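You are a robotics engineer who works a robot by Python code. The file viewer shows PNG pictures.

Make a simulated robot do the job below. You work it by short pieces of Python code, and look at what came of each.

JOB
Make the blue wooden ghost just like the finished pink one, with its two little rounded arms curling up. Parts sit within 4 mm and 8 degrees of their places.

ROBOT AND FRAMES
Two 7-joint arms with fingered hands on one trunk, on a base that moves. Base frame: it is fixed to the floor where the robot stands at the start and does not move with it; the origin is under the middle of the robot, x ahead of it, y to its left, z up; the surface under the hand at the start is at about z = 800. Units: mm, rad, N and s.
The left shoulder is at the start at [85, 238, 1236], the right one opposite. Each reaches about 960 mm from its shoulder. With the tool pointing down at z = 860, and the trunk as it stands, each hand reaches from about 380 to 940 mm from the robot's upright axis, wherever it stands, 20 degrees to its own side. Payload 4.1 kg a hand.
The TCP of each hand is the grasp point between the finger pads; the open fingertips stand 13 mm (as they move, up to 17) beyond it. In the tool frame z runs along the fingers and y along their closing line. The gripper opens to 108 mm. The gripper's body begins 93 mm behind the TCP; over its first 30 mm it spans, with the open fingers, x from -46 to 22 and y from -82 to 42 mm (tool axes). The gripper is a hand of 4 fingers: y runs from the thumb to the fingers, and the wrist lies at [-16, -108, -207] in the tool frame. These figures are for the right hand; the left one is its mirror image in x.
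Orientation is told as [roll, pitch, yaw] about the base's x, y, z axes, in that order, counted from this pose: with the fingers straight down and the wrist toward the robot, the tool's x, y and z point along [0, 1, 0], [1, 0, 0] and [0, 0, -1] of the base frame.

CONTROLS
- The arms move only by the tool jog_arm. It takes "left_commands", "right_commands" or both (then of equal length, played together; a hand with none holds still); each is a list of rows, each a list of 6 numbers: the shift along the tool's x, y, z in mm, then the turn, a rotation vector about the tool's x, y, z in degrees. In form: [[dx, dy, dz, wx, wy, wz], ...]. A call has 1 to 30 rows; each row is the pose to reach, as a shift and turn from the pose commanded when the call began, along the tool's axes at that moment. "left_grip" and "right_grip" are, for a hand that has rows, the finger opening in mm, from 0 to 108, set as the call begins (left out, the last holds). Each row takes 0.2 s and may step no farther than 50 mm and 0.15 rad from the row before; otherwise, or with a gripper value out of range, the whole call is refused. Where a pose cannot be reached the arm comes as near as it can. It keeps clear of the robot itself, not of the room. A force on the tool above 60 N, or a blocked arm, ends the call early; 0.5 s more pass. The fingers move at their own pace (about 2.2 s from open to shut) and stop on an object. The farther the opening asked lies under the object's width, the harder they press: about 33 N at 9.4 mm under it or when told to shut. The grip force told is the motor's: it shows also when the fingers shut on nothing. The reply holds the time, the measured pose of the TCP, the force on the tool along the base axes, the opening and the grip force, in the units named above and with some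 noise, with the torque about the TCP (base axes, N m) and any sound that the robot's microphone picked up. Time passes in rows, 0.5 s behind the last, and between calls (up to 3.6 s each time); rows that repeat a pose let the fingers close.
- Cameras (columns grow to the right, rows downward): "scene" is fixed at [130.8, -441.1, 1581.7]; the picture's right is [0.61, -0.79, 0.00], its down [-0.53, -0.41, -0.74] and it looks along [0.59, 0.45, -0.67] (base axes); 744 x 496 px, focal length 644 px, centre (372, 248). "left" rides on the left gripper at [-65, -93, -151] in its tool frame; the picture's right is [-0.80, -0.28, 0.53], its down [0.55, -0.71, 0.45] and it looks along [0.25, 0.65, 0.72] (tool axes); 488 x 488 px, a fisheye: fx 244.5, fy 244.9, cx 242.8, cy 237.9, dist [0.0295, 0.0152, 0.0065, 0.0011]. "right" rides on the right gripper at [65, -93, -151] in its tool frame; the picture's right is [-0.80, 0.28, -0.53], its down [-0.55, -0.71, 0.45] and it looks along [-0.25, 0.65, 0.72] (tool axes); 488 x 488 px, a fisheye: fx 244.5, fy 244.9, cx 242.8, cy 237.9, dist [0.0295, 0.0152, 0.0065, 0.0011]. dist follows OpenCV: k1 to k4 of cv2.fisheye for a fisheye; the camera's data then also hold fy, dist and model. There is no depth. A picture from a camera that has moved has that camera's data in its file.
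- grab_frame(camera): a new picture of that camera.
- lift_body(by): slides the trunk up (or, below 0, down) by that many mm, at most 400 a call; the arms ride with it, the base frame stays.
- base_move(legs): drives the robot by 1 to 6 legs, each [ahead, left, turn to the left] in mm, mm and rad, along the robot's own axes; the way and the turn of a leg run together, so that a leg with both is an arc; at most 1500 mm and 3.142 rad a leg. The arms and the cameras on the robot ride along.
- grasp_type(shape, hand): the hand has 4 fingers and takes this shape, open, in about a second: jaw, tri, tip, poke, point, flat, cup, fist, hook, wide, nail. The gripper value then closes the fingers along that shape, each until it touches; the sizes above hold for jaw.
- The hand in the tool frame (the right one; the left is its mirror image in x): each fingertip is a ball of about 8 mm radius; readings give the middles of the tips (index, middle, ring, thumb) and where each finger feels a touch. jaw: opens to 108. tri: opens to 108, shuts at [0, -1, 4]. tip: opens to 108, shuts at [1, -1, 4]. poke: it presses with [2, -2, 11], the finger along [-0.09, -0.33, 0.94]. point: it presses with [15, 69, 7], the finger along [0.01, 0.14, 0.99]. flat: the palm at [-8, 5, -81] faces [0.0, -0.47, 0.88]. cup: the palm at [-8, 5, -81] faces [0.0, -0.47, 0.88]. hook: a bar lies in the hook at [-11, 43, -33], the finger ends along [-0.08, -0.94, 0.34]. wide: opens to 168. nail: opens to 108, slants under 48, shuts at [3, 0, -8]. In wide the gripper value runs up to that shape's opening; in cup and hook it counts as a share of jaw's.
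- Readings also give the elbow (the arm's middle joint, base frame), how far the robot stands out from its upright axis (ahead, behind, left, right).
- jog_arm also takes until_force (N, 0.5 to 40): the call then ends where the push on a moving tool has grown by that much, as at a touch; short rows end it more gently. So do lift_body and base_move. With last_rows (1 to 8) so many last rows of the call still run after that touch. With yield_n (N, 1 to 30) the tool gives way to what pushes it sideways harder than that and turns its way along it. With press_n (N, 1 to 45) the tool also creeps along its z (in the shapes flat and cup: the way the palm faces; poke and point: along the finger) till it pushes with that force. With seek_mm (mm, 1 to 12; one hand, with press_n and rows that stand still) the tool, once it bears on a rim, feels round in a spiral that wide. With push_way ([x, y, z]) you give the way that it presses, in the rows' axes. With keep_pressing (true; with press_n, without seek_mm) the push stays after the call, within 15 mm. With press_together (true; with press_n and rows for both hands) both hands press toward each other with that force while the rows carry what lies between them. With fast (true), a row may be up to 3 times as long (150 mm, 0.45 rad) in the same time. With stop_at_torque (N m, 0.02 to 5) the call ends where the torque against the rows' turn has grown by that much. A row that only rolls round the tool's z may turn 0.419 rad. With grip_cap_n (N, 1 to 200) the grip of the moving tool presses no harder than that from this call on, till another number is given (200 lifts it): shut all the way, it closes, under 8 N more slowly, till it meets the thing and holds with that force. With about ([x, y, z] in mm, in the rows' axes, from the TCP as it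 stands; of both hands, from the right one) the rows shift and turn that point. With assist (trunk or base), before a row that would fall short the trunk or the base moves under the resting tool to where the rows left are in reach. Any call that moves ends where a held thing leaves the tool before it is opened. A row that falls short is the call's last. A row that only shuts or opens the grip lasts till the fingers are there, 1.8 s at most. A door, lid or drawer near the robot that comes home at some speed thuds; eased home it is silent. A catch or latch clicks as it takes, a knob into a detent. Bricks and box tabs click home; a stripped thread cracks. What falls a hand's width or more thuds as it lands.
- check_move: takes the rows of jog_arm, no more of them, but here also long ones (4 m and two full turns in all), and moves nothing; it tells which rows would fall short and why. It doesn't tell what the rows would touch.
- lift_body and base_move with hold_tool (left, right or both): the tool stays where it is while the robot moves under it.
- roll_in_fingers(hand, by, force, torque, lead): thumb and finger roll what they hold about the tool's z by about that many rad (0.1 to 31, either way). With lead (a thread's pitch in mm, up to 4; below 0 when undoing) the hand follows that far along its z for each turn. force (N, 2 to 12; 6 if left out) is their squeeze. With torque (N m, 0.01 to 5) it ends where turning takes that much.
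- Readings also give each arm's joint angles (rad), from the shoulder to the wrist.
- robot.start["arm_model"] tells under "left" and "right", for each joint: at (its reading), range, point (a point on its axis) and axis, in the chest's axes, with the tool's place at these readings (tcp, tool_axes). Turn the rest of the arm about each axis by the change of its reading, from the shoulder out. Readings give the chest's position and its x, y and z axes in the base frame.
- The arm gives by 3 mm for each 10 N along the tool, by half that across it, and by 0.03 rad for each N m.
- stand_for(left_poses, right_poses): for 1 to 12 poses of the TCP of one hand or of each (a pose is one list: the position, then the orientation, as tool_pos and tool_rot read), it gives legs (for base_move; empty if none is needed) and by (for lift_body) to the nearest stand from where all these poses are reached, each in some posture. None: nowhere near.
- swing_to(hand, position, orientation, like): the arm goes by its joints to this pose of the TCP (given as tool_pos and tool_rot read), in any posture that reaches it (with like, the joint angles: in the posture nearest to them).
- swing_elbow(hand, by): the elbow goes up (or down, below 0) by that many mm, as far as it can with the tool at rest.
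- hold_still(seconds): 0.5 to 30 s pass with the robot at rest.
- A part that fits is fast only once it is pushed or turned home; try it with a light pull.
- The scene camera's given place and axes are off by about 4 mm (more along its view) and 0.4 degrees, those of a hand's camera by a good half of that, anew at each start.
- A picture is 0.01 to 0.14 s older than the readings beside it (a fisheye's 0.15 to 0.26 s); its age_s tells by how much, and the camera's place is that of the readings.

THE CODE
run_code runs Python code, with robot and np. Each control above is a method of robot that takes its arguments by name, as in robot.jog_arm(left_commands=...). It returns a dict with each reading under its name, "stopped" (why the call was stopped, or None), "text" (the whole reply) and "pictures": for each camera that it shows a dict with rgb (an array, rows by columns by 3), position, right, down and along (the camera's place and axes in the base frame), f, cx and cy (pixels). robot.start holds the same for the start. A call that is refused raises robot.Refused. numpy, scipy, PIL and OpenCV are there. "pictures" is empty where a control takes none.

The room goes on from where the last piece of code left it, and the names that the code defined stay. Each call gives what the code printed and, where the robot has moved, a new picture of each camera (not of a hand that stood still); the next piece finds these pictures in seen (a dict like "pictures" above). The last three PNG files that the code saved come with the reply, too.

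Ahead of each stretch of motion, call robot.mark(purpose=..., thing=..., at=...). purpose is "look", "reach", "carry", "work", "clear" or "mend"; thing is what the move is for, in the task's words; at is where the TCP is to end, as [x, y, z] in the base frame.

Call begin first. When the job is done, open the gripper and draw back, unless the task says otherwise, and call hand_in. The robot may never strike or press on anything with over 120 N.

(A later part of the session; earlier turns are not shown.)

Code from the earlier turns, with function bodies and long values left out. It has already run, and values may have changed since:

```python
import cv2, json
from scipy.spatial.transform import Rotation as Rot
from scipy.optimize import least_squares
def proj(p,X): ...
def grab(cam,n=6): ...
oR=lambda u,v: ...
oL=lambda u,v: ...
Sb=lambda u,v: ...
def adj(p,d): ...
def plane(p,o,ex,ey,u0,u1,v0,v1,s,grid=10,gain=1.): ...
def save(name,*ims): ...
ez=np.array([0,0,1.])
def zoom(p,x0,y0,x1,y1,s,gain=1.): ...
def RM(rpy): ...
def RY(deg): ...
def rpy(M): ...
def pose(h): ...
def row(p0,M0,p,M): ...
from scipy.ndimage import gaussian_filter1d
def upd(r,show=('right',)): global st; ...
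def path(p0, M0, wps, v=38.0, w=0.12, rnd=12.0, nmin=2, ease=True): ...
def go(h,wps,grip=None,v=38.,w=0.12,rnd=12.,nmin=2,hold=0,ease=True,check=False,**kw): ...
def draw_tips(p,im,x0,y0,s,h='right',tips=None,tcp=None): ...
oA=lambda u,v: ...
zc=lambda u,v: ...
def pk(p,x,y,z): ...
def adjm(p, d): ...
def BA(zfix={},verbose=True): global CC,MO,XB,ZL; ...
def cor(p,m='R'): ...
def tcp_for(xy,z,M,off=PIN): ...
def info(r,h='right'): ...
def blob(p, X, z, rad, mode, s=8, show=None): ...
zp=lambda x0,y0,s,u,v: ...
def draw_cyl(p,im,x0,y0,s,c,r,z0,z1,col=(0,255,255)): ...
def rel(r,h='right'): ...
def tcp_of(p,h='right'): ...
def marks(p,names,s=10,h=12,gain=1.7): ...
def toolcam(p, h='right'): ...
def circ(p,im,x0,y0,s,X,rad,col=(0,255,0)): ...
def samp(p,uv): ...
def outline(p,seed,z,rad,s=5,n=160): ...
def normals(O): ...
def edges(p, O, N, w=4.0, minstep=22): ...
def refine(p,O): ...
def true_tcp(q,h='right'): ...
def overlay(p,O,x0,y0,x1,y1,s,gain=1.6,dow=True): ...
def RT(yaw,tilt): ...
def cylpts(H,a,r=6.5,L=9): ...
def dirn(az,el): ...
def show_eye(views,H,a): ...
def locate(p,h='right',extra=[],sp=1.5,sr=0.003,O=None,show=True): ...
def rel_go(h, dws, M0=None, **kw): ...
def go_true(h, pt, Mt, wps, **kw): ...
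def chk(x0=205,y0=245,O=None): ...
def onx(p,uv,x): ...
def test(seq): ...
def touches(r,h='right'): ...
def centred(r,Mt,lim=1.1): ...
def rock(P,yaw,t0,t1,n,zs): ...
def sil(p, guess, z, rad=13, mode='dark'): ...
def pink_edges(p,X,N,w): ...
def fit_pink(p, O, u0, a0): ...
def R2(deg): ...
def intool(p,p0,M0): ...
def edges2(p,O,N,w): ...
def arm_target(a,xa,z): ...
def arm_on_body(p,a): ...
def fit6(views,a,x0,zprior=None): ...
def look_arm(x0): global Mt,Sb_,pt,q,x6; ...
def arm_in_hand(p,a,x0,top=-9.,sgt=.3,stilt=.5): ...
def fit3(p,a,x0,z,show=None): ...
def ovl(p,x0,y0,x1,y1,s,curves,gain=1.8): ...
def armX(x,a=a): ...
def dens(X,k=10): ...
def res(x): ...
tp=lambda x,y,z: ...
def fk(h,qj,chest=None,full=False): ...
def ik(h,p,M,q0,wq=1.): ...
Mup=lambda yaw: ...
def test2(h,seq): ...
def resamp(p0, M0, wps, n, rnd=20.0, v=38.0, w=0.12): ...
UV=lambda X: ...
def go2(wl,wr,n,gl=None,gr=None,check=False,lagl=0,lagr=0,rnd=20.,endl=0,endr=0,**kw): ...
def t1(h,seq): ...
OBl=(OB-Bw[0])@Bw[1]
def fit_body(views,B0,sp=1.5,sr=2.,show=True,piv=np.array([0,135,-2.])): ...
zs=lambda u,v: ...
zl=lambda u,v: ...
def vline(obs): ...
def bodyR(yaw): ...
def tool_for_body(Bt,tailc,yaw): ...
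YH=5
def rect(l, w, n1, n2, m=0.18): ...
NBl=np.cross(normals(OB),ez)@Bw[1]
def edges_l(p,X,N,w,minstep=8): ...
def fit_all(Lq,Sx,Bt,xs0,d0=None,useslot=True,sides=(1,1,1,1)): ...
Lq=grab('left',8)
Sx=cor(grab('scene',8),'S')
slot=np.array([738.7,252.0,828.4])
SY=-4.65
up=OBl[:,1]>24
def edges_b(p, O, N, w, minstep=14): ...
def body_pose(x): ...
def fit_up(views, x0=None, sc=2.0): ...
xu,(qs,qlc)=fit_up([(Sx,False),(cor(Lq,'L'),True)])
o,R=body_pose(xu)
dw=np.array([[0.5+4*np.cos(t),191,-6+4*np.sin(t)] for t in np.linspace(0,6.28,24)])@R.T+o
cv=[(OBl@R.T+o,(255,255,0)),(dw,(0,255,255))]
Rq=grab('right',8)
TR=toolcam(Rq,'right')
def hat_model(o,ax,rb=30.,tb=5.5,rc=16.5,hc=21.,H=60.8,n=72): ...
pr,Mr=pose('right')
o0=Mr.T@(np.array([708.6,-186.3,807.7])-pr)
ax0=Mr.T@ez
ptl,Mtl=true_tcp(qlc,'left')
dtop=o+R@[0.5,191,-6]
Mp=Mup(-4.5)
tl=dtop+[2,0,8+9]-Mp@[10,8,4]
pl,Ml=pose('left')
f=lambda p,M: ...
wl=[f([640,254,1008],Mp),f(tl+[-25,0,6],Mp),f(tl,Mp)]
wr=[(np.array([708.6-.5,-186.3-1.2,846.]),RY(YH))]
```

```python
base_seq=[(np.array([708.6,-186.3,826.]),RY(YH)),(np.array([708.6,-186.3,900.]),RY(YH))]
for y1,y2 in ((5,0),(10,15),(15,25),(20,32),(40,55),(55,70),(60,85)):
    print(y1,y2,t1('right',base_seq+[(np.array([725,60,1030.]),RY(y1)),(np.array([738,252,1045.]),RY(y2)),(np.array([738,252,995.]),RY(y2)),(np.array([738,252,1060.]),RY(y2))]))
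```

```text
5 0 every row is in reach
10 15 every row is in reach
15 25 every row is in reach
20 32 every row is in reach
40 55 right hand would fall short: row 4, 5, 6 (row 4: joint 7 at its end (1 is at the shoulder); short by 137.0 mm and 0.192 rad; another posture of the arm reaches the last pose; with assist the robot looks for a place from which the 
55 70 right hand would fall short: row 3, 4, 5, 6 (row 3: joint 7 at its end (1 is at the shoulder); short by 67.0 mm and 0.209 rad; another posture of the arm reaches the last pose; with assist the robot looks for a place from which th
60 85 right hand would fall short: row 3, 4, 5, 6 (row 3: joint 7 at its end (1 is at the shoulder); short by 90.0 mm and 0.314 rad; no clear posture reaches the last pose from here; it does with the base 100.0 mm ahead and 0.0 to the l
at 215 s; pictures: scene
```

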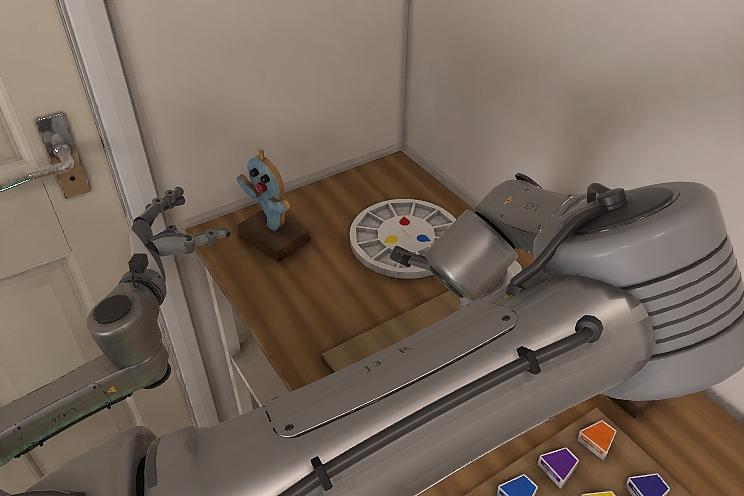

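```python
robot.mark(purpose='reach',thing='hat (right hand) and top of the blue ghost (left hand)',at=[708.6,-186.3,826])
r=upd(robot.grasp_type(shape='tri',hand='right'))
r=go2(wl,wr,12,lagr=3,rnd=10,gl=0,gr=50,grip_cap_n=20); info(r,'left'); print(r['left_fingertips'],r['right_fingertips'])
Lq=grab('left',8); Sx=cor(grab('scene',8),'S'); Rq=grab('right',6)
xu2,(qs,qlc)=fit_up([(Sx,False),(adj(cor(Lq,'L'),xu[6:12]),True)],xu)
ptl,Mtl=true_tcp(qlc,'left'); print(ptl,'middle tip',ptl+Mtl@r['left_fingertips'][1])
o,R=body_pose(xu2); cv=[(OBl@R.T+o,(255,255,0))]
save('a.png',ovl(qlc,130,200,300,390,5,cv,1.7),ovl(qs,200,100,310,240,7,cv,1.4))
```

```text
t 216.2 right pos [708.9, -188.5, 903.0] rpy [0.11 0.23 4.64] F [1.1, -0.6, 0.2] M [-0.01, -0.01, 0.02] w 102.6 g 0.0 | stopped: None
left max step 17.2 0.014
right max step 8.1 0.001
t 219.8 left pos [733.7, 241.3, 1023.8] rpy [-90.3    0.06  85.6 ] F [-0.4, 0.3, 0.4] M [0.0, 0.05, 0.0] w 0.3 g 11.1 | stopped: None
t 219.8 right pos [706.9, -187.9, 845.1] rpy [-0.29  0.11  5.1 ] F [0.3, 1.0, 0.6] M [0.01, -0.03, 0.03] w 50.0 g 0.1 | stopped: None
 tips [-8.8, 4.4, 4.7] [-0.4, -7.9, 3.6] []
  []
[[-8.8, 4.4, 4.7], [9.3, 4.6, 5.1], [26.4, -8.3, -60.4], [-0.4, -7.9, 3.6]] [[8.8, 33.2, 4.4], [-9.6, 32.6, 3.9], [-28.0, -7.0, -60.2], [-3.2, -32.3, 3.0]]
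n [85, 63] shift [0.02 0.92 0.7 ] lean deg [ 0.2  -1.67  0.18] cam [-0.86  1.28  0.22 -0.   -0.    0.  ] 
dowel top [ 733.68  251.81 1000.02] head top [734.23 251.88 981.23]
[ 730.75  243.85 1028.32] middle tip [ 736.28  248.07 1019.08]
at 220 s; pictures: scene, right, left, a.png
```

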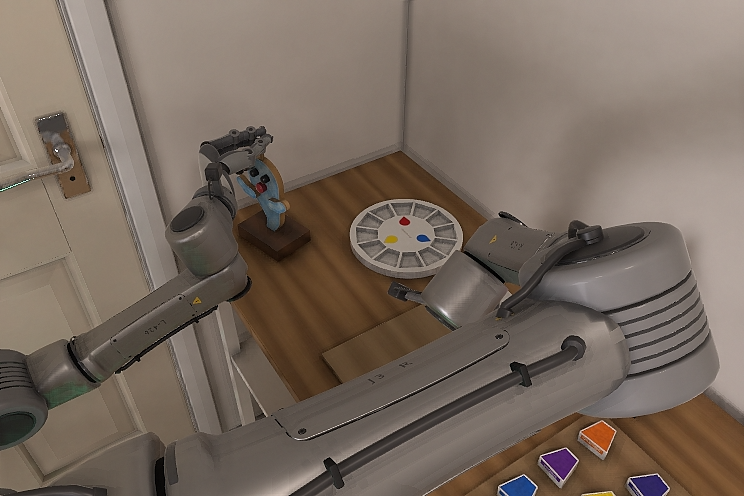

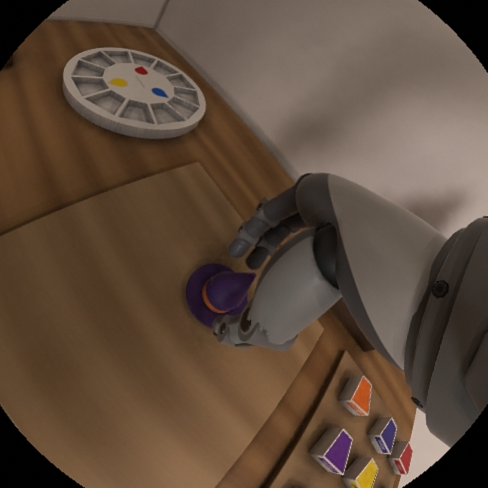

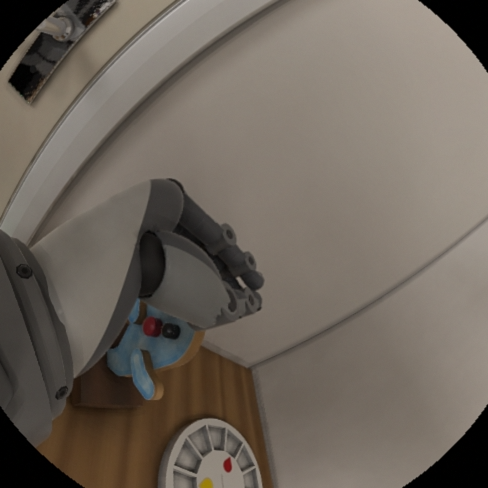

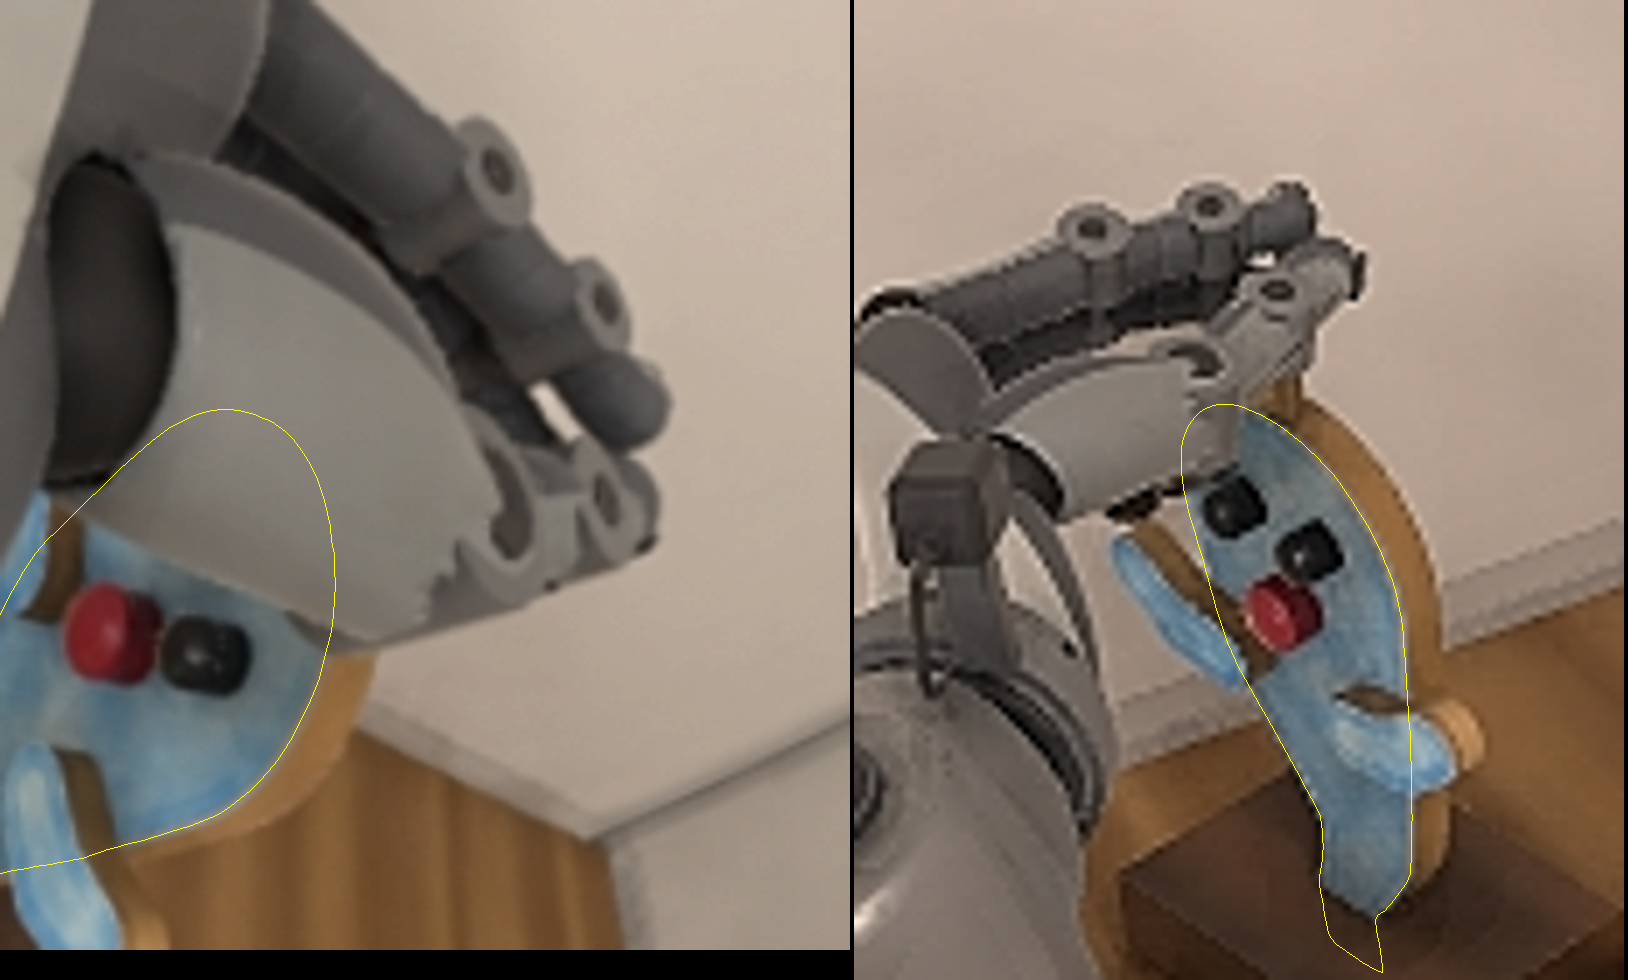

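```python
robot.mark(purpose='work',thing='blue ghost body home into its stand',at=[737,243,1010])
r=rel_go('left',[[-.3,1.2,-3],[-.5,2.2,-6.5],[-.5,2.2,-9.5],[-.5,2.2,-12],[-.5,2.2,-14.5],[-.5,2.2,-17]],until_force=2.5); info(r,'left'); print(r['left_fingertips'])
Lq=grab('left',6); Sx=cor(grab('scene',6),'S')
xu3,(qs,qlc)=fit_up([(Sx,False),(adj(cor(Lq,'L'),xu[6:12]),True)],xu2)
ptl,Mtl=true_tcp(qlc,'left'); print(ptl,'middle tip',ptl+Mtl@r['left_fingertips'][1])
```

```text
t 221.5 left pos [732.5, 243.7, 1006.6] rpy [-90.3    0.06  85.6 ] F [-0.3, 0.1, -0.7] M [0.01, 0.03, -0.01] w 0.3 g 20.4 | stopped: None
 tips [-10.1, 6.0, 5.1] [-2.4, 0.4, 0.3] []
  []
[[-10.1, 6.0, 5.1], [10.9, -6.9, -1.2], [26.9, -5.0, -71.0], [-2.4, 0.4, 0.3]]
n [75, 66] shift [0.02 0.79 0.38] lean deg [ 0.44 -0.82 -0.28] cam [-0.65  0.53 -0.12  0.   -0.    0.  ] 
dowel top [736.24 251.   999.75] head top [736.51 251.14 980.95]
[ 729.29  244.9  1010.77] middle tip [727.68 238.15 999.84]
at 222 s; pictures: scene, left
```

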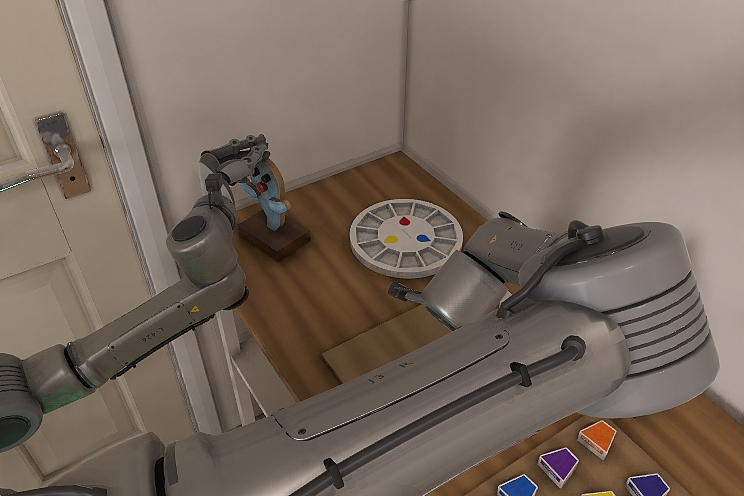

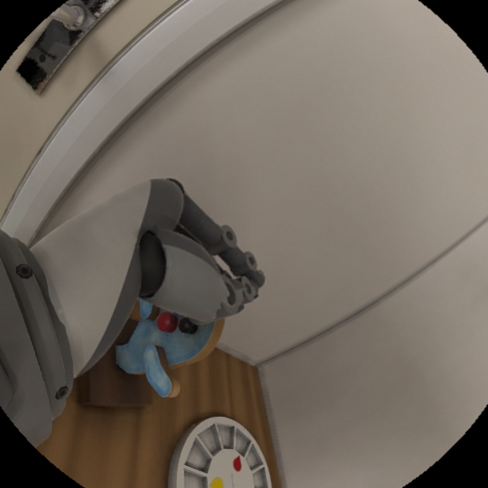

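```python
o,R=body_pose(xu3); dw=np.array([[0.5+4*np.cos(t),191,-6+4*np.sin(t)] for t in np.linspace(0,6.28,24)])@R.T+o
cv=[(dw,(0,255,255))]
save('a.png',ovl(qlc,180,230,290,350,8,cv,1.7),ovl(qs,220,120,300,210,10,cv,1.4)); print(r['text'][:900])
```

```text
t: 221.5
left_tool_pos: [732.5, 243.7, 1006.6]
left_tool_rot: [-1.576, 0.001, 1.494]
left_wrist_force: [-0.3, 0.1, -0.7]
left_moment: [0.01, 0.03, -0.01]
left_gripper_width: 0.3
left_grasp_force: 20.4
left_shape: tri
left_fingertips: [[-10.1, 6.0, 5.1], [10.9, -6.9, -1.2], [26.9, -5.0, -71.0], [-2.4, 0.4, 0.3]]
left_joint angles: [0.307, 0.065, -0.265, 1.567, -1.239, -0.956, 2.836]
left_elbow: [217.9, 245.3, 879.1]
right_tool_pos: [706.9, -188.0, 845.1]
right_tool_rot: [-0.005, 0.002, 0.089]
right_wrist_force: [0.3, -0.5, 0.2]
right_moment: [0.0, 0.04, 0.01]
right_gripper_width: 50.0
right_grasp_force: 0.1
right_shape: tri
right_fingertips: [[8.8, 33.2, 4.4], [-9.6, 32.6, 3.9], [-28.0, -7.0, -60.2], [-3.2, -32.3, 3.0]]
right_joint angles: [1.546, 0.819, -1.962, 1.435, -2.124, 0.578, -1.819]
right_elbow: [437.0, -398.3, 1284.2]
left joints allow a turn about the tool's z of: [6.283, -0.69
at 222 s; pictures: a.png
```

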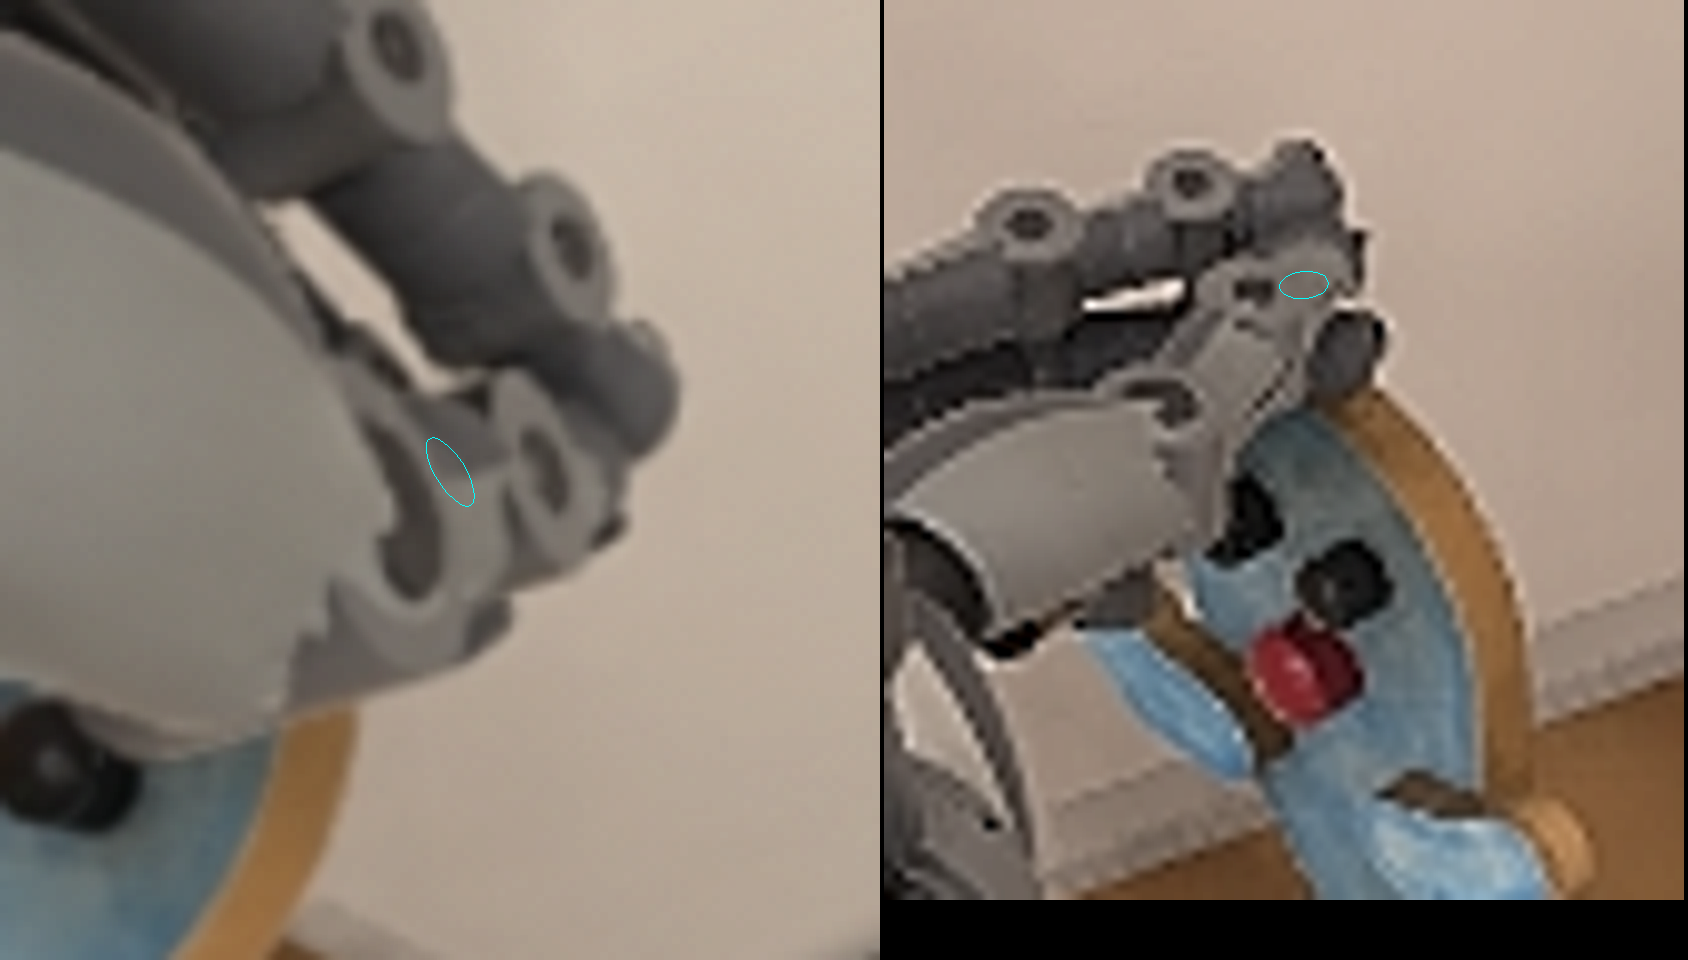

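```python
robot.mark(purpose='mend',thing='top of the blue ghost body',at=[741,254,1014])
r=rel_go('left',[[-1,0,5],[-1,0,11.5],[2,4,14],[6.5,9,14],[8.5,10.9,12.5],[8.5,10.9,10],[8.5,10.9,7.5],[8.5,10.9,5],[8.5,10.9,3.5]],until_force=2.5); info(r,'left'); print(r['left_fingertips'])
Lq=grab('left',6); Sx=cor(grab('scene',6),'S')
xu3,(qs,qlc)=fit_up([(Sx,False),(adj(cor(Lq,'L'),xu[6:12]),True)],xu2)
ptl,Mtl=true_tcp(qlc,'left'); print(ptl,'middle tip',ptl+Mtl@r['left_fingertips'][1])
o,R=body_pose(xu3); dw=np.array([[0.5+4*np.cos(t),191,-6+4*np.sin(t)] for t in np.linspace(0,6.28,24)])@R.T+o
cv=[(dw,(0,255,255))]
save('a.png',ovl(qlc,180,230,290,350,8,cv,1.7),ovl(qs,220,120,300,210,10,cv,1.4))
```

```text
t 224.0 left pos [741.8, 252.6, 1015.9] rpy [-90.3    0.06  85.6 ] F [-0.1, 0.6, 1.2] M [0.0, 0.02, 0.0] w 0.3 g 19.7 | stopped: stopped in row 8 (left hand): the force on the tool changed by as much as was asked; the commanded pose now lies on the row's line, as far along as the tool got
 tips [-10.1, 6.0, 5.1] [-2.4, 0.4, 0.3] []
  ["stopped in row 8 (left hand): the force on the tool changed by as much as was asked; the commanded pose now lies on the row's line, as far along as the tool got"]
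[[-10.1, 6.0, 5.1], [11.1, -7.9, -2.5], [26.9, -5.0, -71.0], [-2.4, 0.4, 0.3]]
n [93, 72] shift [0.02 0.97 0.32] lean deg [ 0.36 -1.18 -0.15] cam [-0.78  1.66 -0.06  0.   -0.   -0.  ] 
dowel top [735.14 251.39 999.68] head top [735.53 251.51 980.88]
[ 739.67  255.92 1019.95] middle tip [ 736.7   248.27 1008.79]
at 224 s; pictures: scene, left, a.png
```

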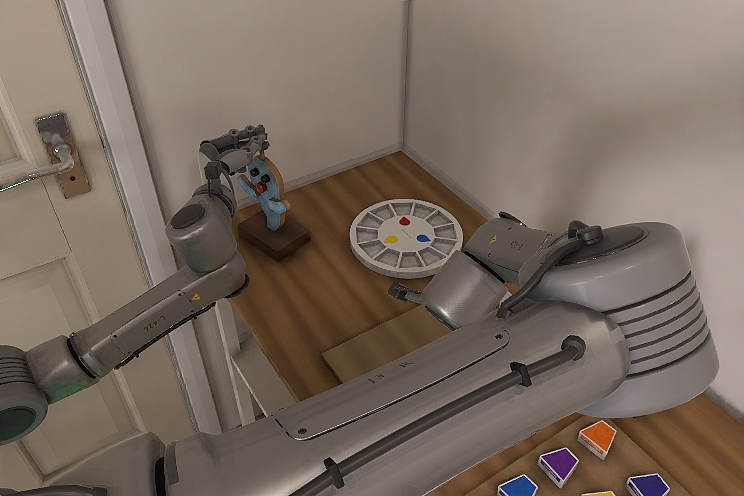

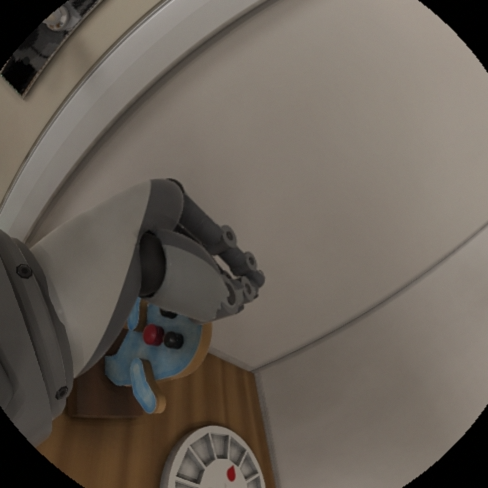

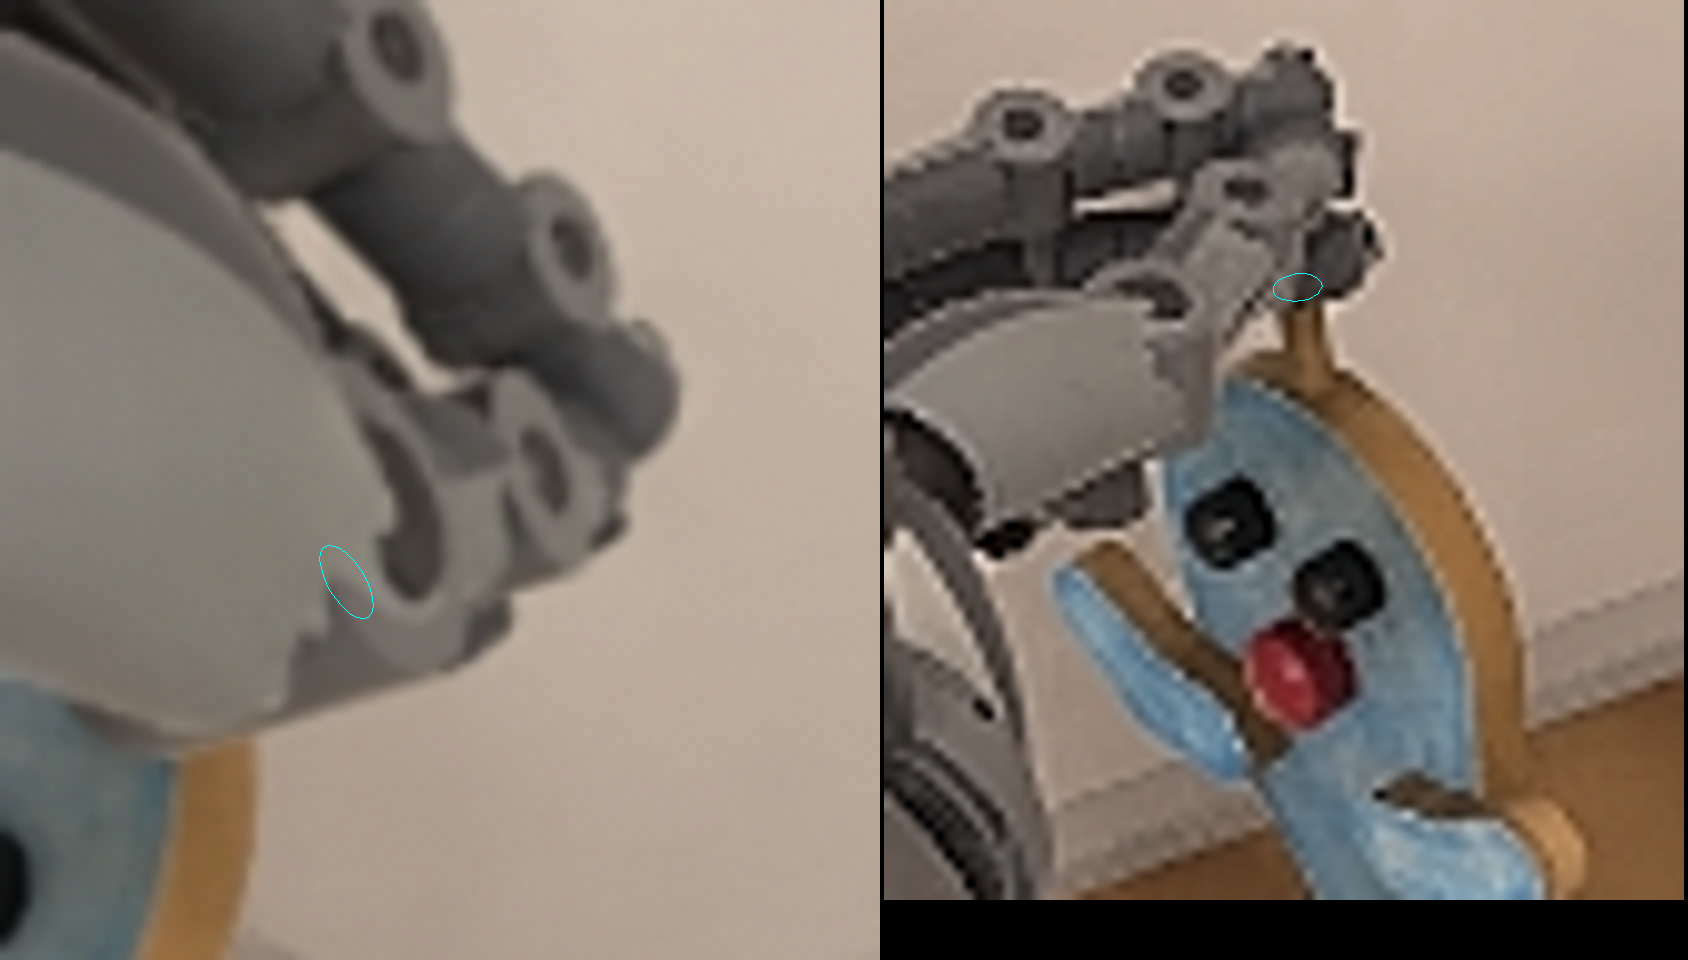

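```python
robot.mark(purpose='work',thing='blue ghost body home into its stand',at=[745,253,1013])
dn=pose('left')[1].T@[0,0,-1]
r=rel_go('left',[[1.5,.3,0],[3.2,.6,0],[4.5,.8,0]]+[[4.5,.8,0]]*4,press_n=18,push_way=list(dn)); info(r,'left'); print(r['left_fingertips'],r.get('left_mean force'))
Lq=grab('left',6); Sx=cor(grab('scene',6),'S')
xu3,(qs,qlc)=fit_up([(Sx,False),(adj(cor(Lq,'L'),xu[6:12]),True)],xu2)
ptl,Mtl=true_tcp(qlc,'left'); print(ptl,'middle tip',ptl+Mtl@r['left_fingertips'][1])
o,R=body_pose(xu3); dw=np.array([[0.5+4*np.cos(t),191,-6+4*np.sin(t)] for t in np.linspace(0,6.28,24)])@R.T+o
cv=[(dw,(0,255,255))]
save('a.png',ovl(qs,220,120,320,270,7,cv,1.4))
```

```text
t 225.9 left pos [746.4, 252.8, 1013.7] rpy [-90.7    0.06  85.43] F [-0.1, 0.5, 15.8] M [-0.03, 0.08, -0.03] w 0.3 g 20.2 | stopped: None
 tips [-10.1, 6.0, 5.1] [-2.4, 0.4, 0.3] ['left_touch: [-, [15.7, -1.2, -4.9], -, -]']
  []
[[-10.1, 6.0, 5.1], [11.1, -7.9, -2.5], [26.9, -5.0, -71.0], [-2.4, 0.4, 0.3]] [0.28, 0.78, 17.52]
n [89, 71] shift [0.07 0.69 0.39] lean deg [ 0.51 -0.24 -0.22] cam [-0.51  1.01  0.96  0.   -0.01  0.  ] 
dowel top [738.   250.66 999.78] head top [738.08 250.83 980.98]
[ 741.85  255.41 1018.87] middle tip [ 738.98  247.77 1007.68]
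at 226 s; pictures: scene, left, a.png
```

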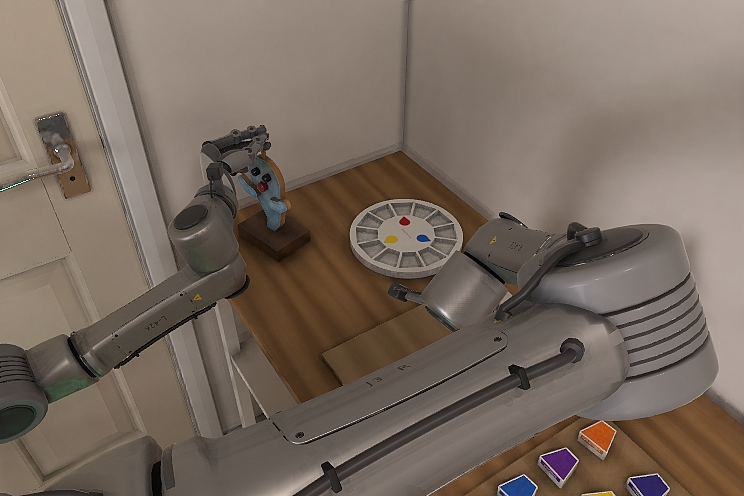

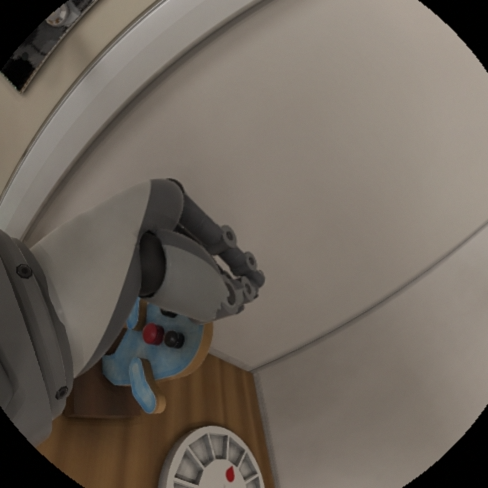

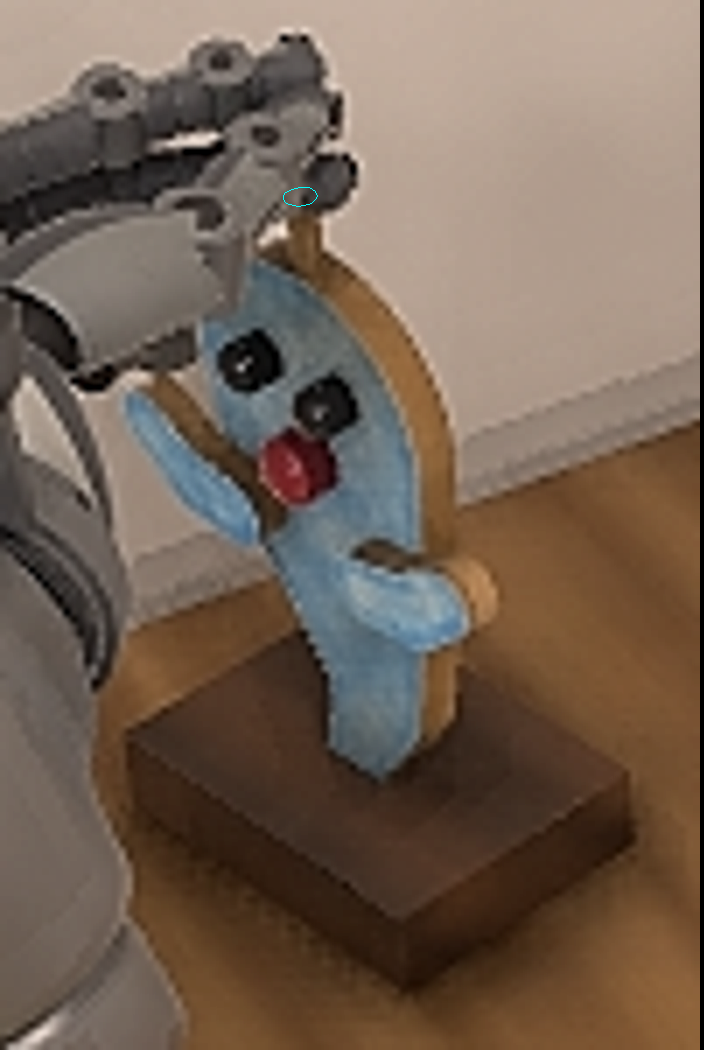

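```python
r=rel_go('left',[[0,0,0]]*4,press_n=28,push_way=list(dn)); info(r,'left'); print(r['left_fingertips'],r.get('left_mean force'))
Lq=grab('left',6); Sx=cor(grab('scene',6),'S')
xu3,(qs,qlc)=fit_up([(Sx,False),(adj(cor(Lq,'L'),xu[6:12]),True)],xu2)
```

```text
t 227.2 left pos [745.9, 251.9, 1014.2] rpy [-90.93  -0.11  85.43] F [-0.4, 2.0, 28.5] M [-0.03, 0.15, -0.01] w 0.3 g 19.5 | stopped: None
 tips [-10.1, 6.0, 5.1] [-2.4, 0.4, 0.3] ['left_touch: [-, [14.9, -2.4, -4.8], -, -]']
  []
[[-10.1, 6.0, 5.1], [11.1, -7.9, -2.5], [26.9, -5.0, -71.0], [-2.4, 0.4, 0.3]] [0.42, 1.43, 25.33]
n [88, 69] shift [0.08 0.71 0.29] lean deg [ 0.74 -0.39 -0.19] cam [-1.42  1.65  0.25  0.   -0.01  0.  ] 
dowel top [737.56 250.01 999.67] head top [737.69 250.25 980.87]
at 227 s; pictures: scene
```

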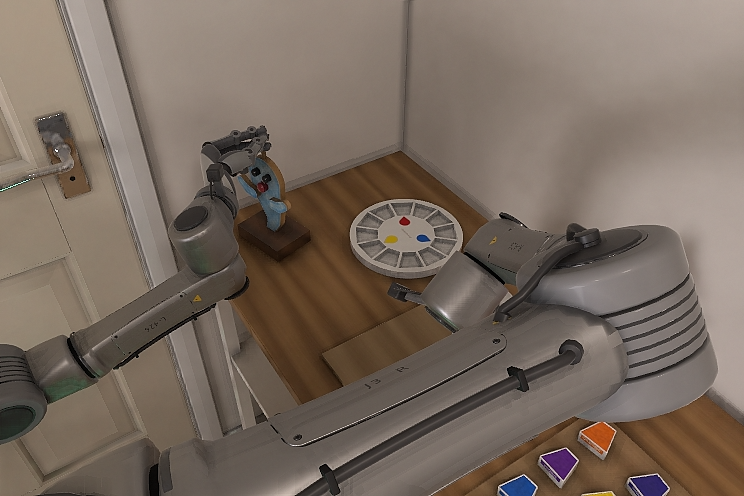

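```python
def hat_sil(p,o,ax,**k):
    # silhouette of the brim (hull of its two circles) and of the crown
    c=hat_model(o,ax,n=180,**k); out=[]
    for P in (np.vstack(c[:2]),np.vstack(c[2:])):
        uv=proj(p,P); out.append(uv[cv2.convexHull(uv.astype(np.float32),returnPoints=False).ravel()])
    return out
def purple_edges(p,poly,w,step=2.):
    Y=np.vstack([poly,poly[:1]]); s=np.r_[0,np.cumsum(np.linalg.norm(np.diff(Y,axis=0),axis=1))]; t=np.arange(0,s[-1],step)
    uv=np.stack([np.interp(t,s,Y[:,i]) for i in range(2)],1); tn=np.roll(uv,-1,0)-np.roll(uv,1,0); tn/=np.linalg.norm(tn,axis=1)[:,None]; n=np.c_[tn[:,1],-tn[:,0]]
    if ((uv-uv.mean(0))*n).sum()<0: n=-n
    k=np.arange(-w-2.5,w+2.51,.25); c=samp(p,uv[:,None]+k[None,:,None]*n[:,None]); f=c[...,1]
    g=gaussian_filter1d(f,2.5,axis=1,order=1); g[:,:10]=0; g[:,-10:]=0; j=np.clip(np.argmax(g,1),10,len(k)-11); i=np.arange(len(uv))
    a_,b_,c_=g[i,j-1],g[i,j],g[i,j+1]; off=np.clip((a_-c_)/(2*(a_-2*b_+c_)-1e-9),-.5,.5); ci,co=c[i,j-9],c[i,j+9]
    ok=(ci[:,2]>1.25*ci[:,1])&(co[:,2]<1.02*co[:,1])&(co[:,0]>1.12*co[:,2])&(co[:,1]-ci[:,1]>15)&(j>10)&(j<len(k)-11)
    return (uv+(k[j]+off*.25)[:,None]*n)[ok]
sdist=lambda poly,E:np.array([cv2.pointPolygonTest(poly.astype(np.float32),(float(u),float(v)),True) for u,v in E])
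def sd2(poly,E):
    A=poly; B=np.roll(poly,-1,0); d=B-A; n=np.c_[d[:,1],-d[:,0]]; n/=np.linalg.norm(n,axis=1)[:,None]+1e-12
    if ((A-A.mean(0))*n).sum()<0: n=-n
    return ((E[:,None]-A[None])*n[None]).sum(2).max(1) if len(E) else np.zeros(0)
def fit_hat(views,o0,ax0,sp=(3,3,.7),sa=.3,rb=30.,ws=(4,2,1.5)):
    x=np.zeros(5); e1=np.cross(ax0,[0,1,0.]); e1/=np.linalg.norm(e1); e2=np.cross(ax0,e1); P=lambda x:(o0+x[:3],ax0+np.radians(x[3])*e1+np.radians(x[4])*e2)
    for w in ws:
        E=[[purple_edges(p,s,w if p.get('model') else w/2,2. if p.get('model') else 1.) for s in hat_sil(p,*P(x),rb=rb)] for p in views]
        res=lambda x:np.concatenate([sd2(s,e)/.3 for p,Ep in zip(views,E) for s,e in zip(hat_sil(p,*P(x),rb=rb),Ep)]+[x[:3]/sp,x[3:]/sa])
        s=least_squares(res,x+1e-3,loss='soft_l1',diff_step=None); x=s.x
    o,ax=P(x); print('hat',o,'axis',ax.round(3),'tilt',x[3:],'n',[[len(e) for e in Ep] for Ep in E],'mean/rms',(np.mean(s.fun[:-5])*.3).round(2),(np.std(s.fun[:-5])*.3).round(2))
    return o,ax/np.linalg.norm(ax)
Rq=grab('right',8); TR=toolcam(Rq,'right'); pr,Mr=pose('right'); o0=Mr.T@(np.array([708.6,-186.3,807.7])-pr-[0,0,.7]); ax0=Mr.T@ez; print(o0)
oh,axh=fit_hat([TR],o0,ax0)
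oh2,_=fit_hat([TR],o0,ax0,sp=(3,3,5))
save('a.png',ovl(TR,170,235,280,345,9,[(c,(0,255,255)) for c in hat_model(oh,axh)[:4]]+[(hat_model(oh,axh)[4].repeat(2,0),(255,255,0))],1.8))
```

```text
[ 2.19  1.28 39.49]
hat [-0.02  3.29 40.77] axis [-0.02  0.01 -1.  ] tilt [-0.69 -0.72] n [[67, 22]] mean/rms -0.02 0.23
hat [-0.04  3.33 40.86] axis [-0.02  0.01 -1.  ] tilt [-0.69 -0.71] n [[67, 22]] mean/rms -0.01 0.23
at 227 s; pictures: a.png
```

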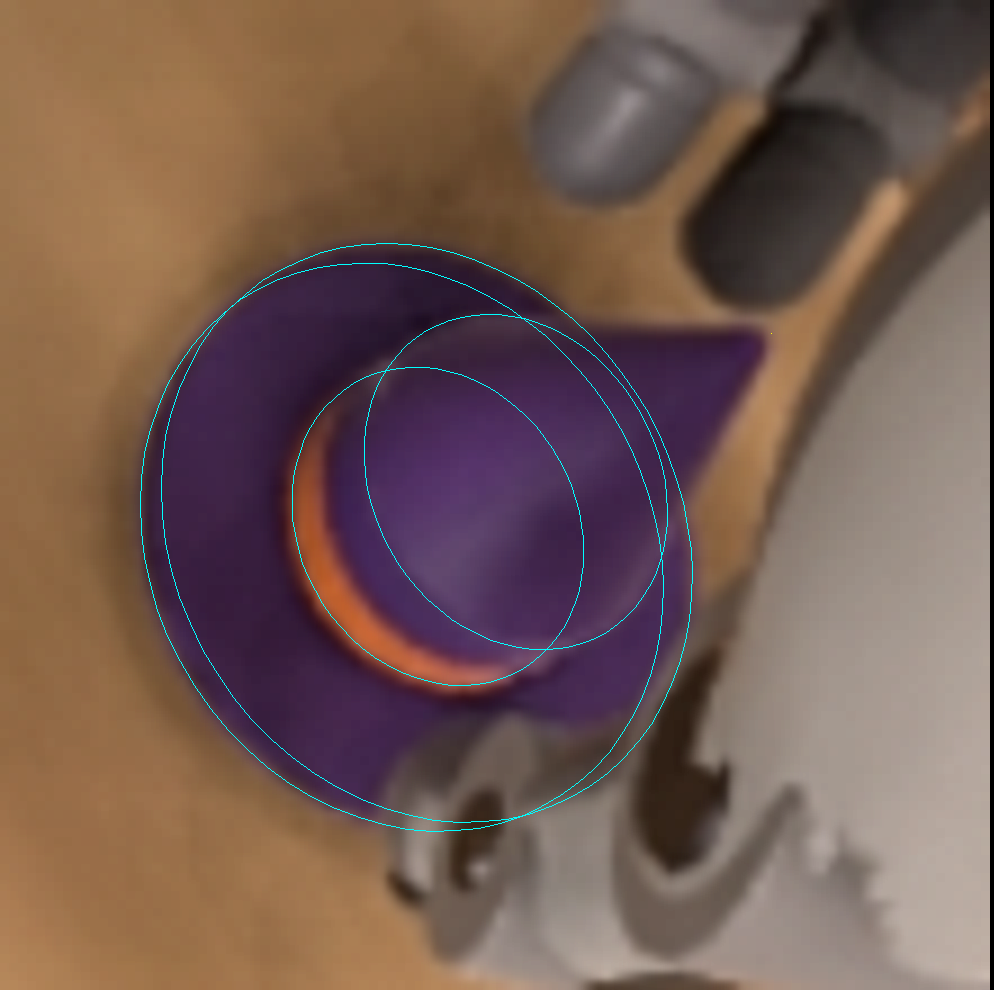

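```python
robot.mark(purpose='reach',thing='hat',at=[709,-187.8,824])
pl,Ml=pose('left'); pr,Mr=pose('right')
dl=[[0,0,3],[0,0,7],[-1,0,15],[-10,1,24],[-32,2,26],[-62,4,14],[-94,6,-10],[-120,7,-35],[-138,8,-52],[-146,8,-60]]
fr=[0,0,.05,.15,.3,.48,.66,.82,.94,1]; tr=np.array([0,2.2,0])+(Mr.T@[0,0,-18.5])
rr=[list(tr*np.array([min(1,2*f),min(1,2*f),f]))+[0,0,0] for f in fr]
r=upd(robot.jog_arm(left_commands=[list(Ml.T@np.array(d,float))+[0,0,0] for d in dl],right_commands=rr,right_grip=41),('left','right')); info(r)
Rq=grab('right',6); TR=toolcam(Rq,'right'); oh,axh=fit_hat([TR],oh-tr,ax0,sp=(3,3,1.))
Lq=grab('left',6); Sx=cor(grab('scene',6),'S')
xu4,(qs,qlc)=fit_up([(Sx,False),(adj(cor(Lq,'L'),xu[6:12]),True)],xu2)
save('a.png',ovl(TR,175,225,295,345,8,[(c,(0,255,255)) for c in hat_model(oh,axh)[:4]],1.8))
```

```text
t 229.7 left pos [600.7, 262.7, 944.4] rpy [-90.3    0.06  85.6 ] F [-0.4, -0.3, 0.7] M [0.0, 0.0, -0.03] w 0.3 g 20.0 | stopped: None
t 229.7 right pos [709.9, -186.8, 828.1] rpy [-0.29  0.11  5.1 ] F [-0.1, -0.3, 1.1] M [0.0, -0.01, 0.01] w 40.7 g 0.0 | stopped: None
 tips [9.2, 28.1, 4.3] [-1.7, -28.7, 3.3] []
  []
hat [-1.45  2.4  26.94] axis [-0. -0. -1.] tilt [0.13 0.14] n [[47, 11]] mean/rms -0.06 0.4
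n [110, 116] shift [ 0.01  0.67 -0.14] lean deg [ 0.45  0.04 -0.38] cam [-0.73 -0.87  0.01  0.01 -0.    0.01] 
dowel top [738.79 250.84 999.25] head top [738.77 250.99 980.45]
at 230 s; pictures: scene, right, left, a.png
```

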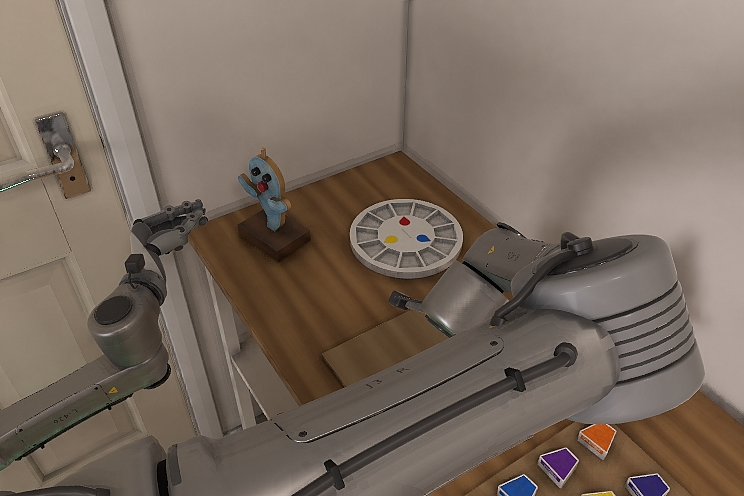

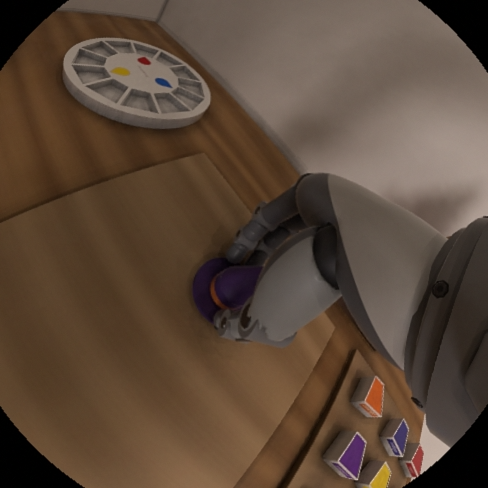

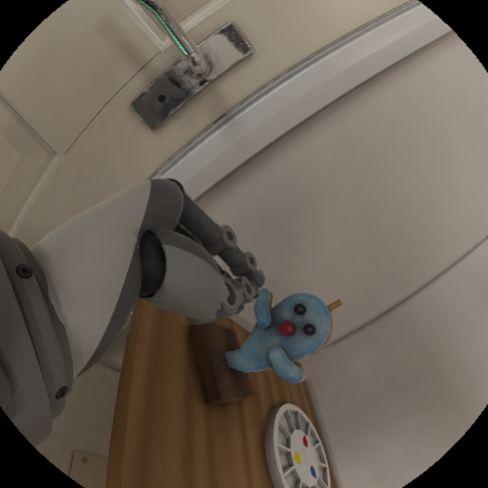

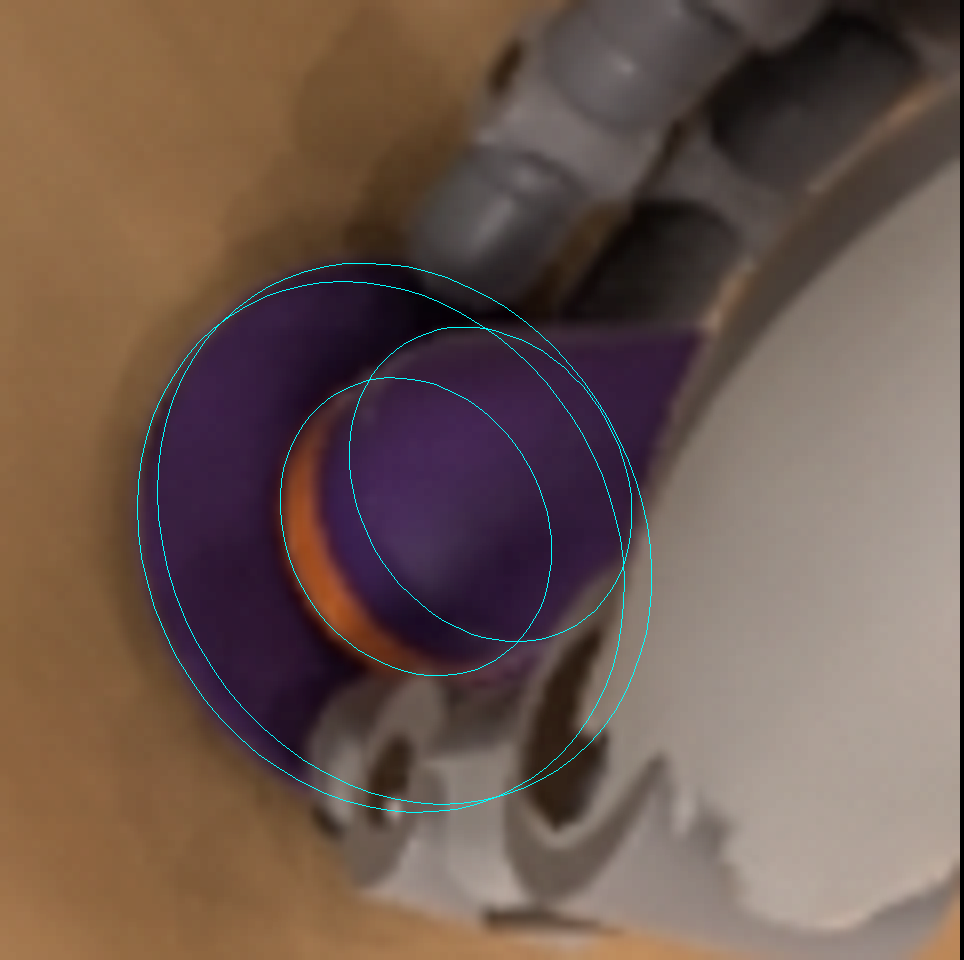

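```python
r=rel_go('right',[[0,0,-z] for z in (1.5,3,4.5,6,7.5)],until_force=2.); info(r)
Rq=grab('right',6); TR=toolcam(Rq,'right'); oh,axh=fit_hat([TR],np.array([0,1,18.6]),ax0,sp=(3,3,.2),sa=.05)
save('a.png',ovl(TR,175,225,295,345,8,[(c,(0,255,255)) for c in hat_model(oh,axh)[:4]],1.8))
```

```text
t 231.1 right pos [710.8, -186.1, 824.2] rpy [-0.29  0.    5.1 ] F [-0.9, -0.3, 0.6] M [0.02, 0.02, 0.0] w 41.0 g 0.0 | stopped: stopped in row 4 (right hand): the force on the tool changed by as much as was asked; the commanded pose now lies on the row's line, as far along as the tool got
 tips [9.2, 28.1, 4.3] [-1.7, -28.7, 3.3] ['right_touch: [-, [-11.0, 27.8, 12.6], -, -]']
  ["stopped in row 4 (right hand): the force on the tool changed by as much as was asked; the commanded pose now lies on the row's line, as far along as the tool got"]
hat [-1.35  0.47 21.51] axis [-0.01  0.   -1.  ] tilt [ 0. -0.] n [[43, 5]] mean/rms -0.22 0.57
at 231 s; pictures: scene, right, a.png
```

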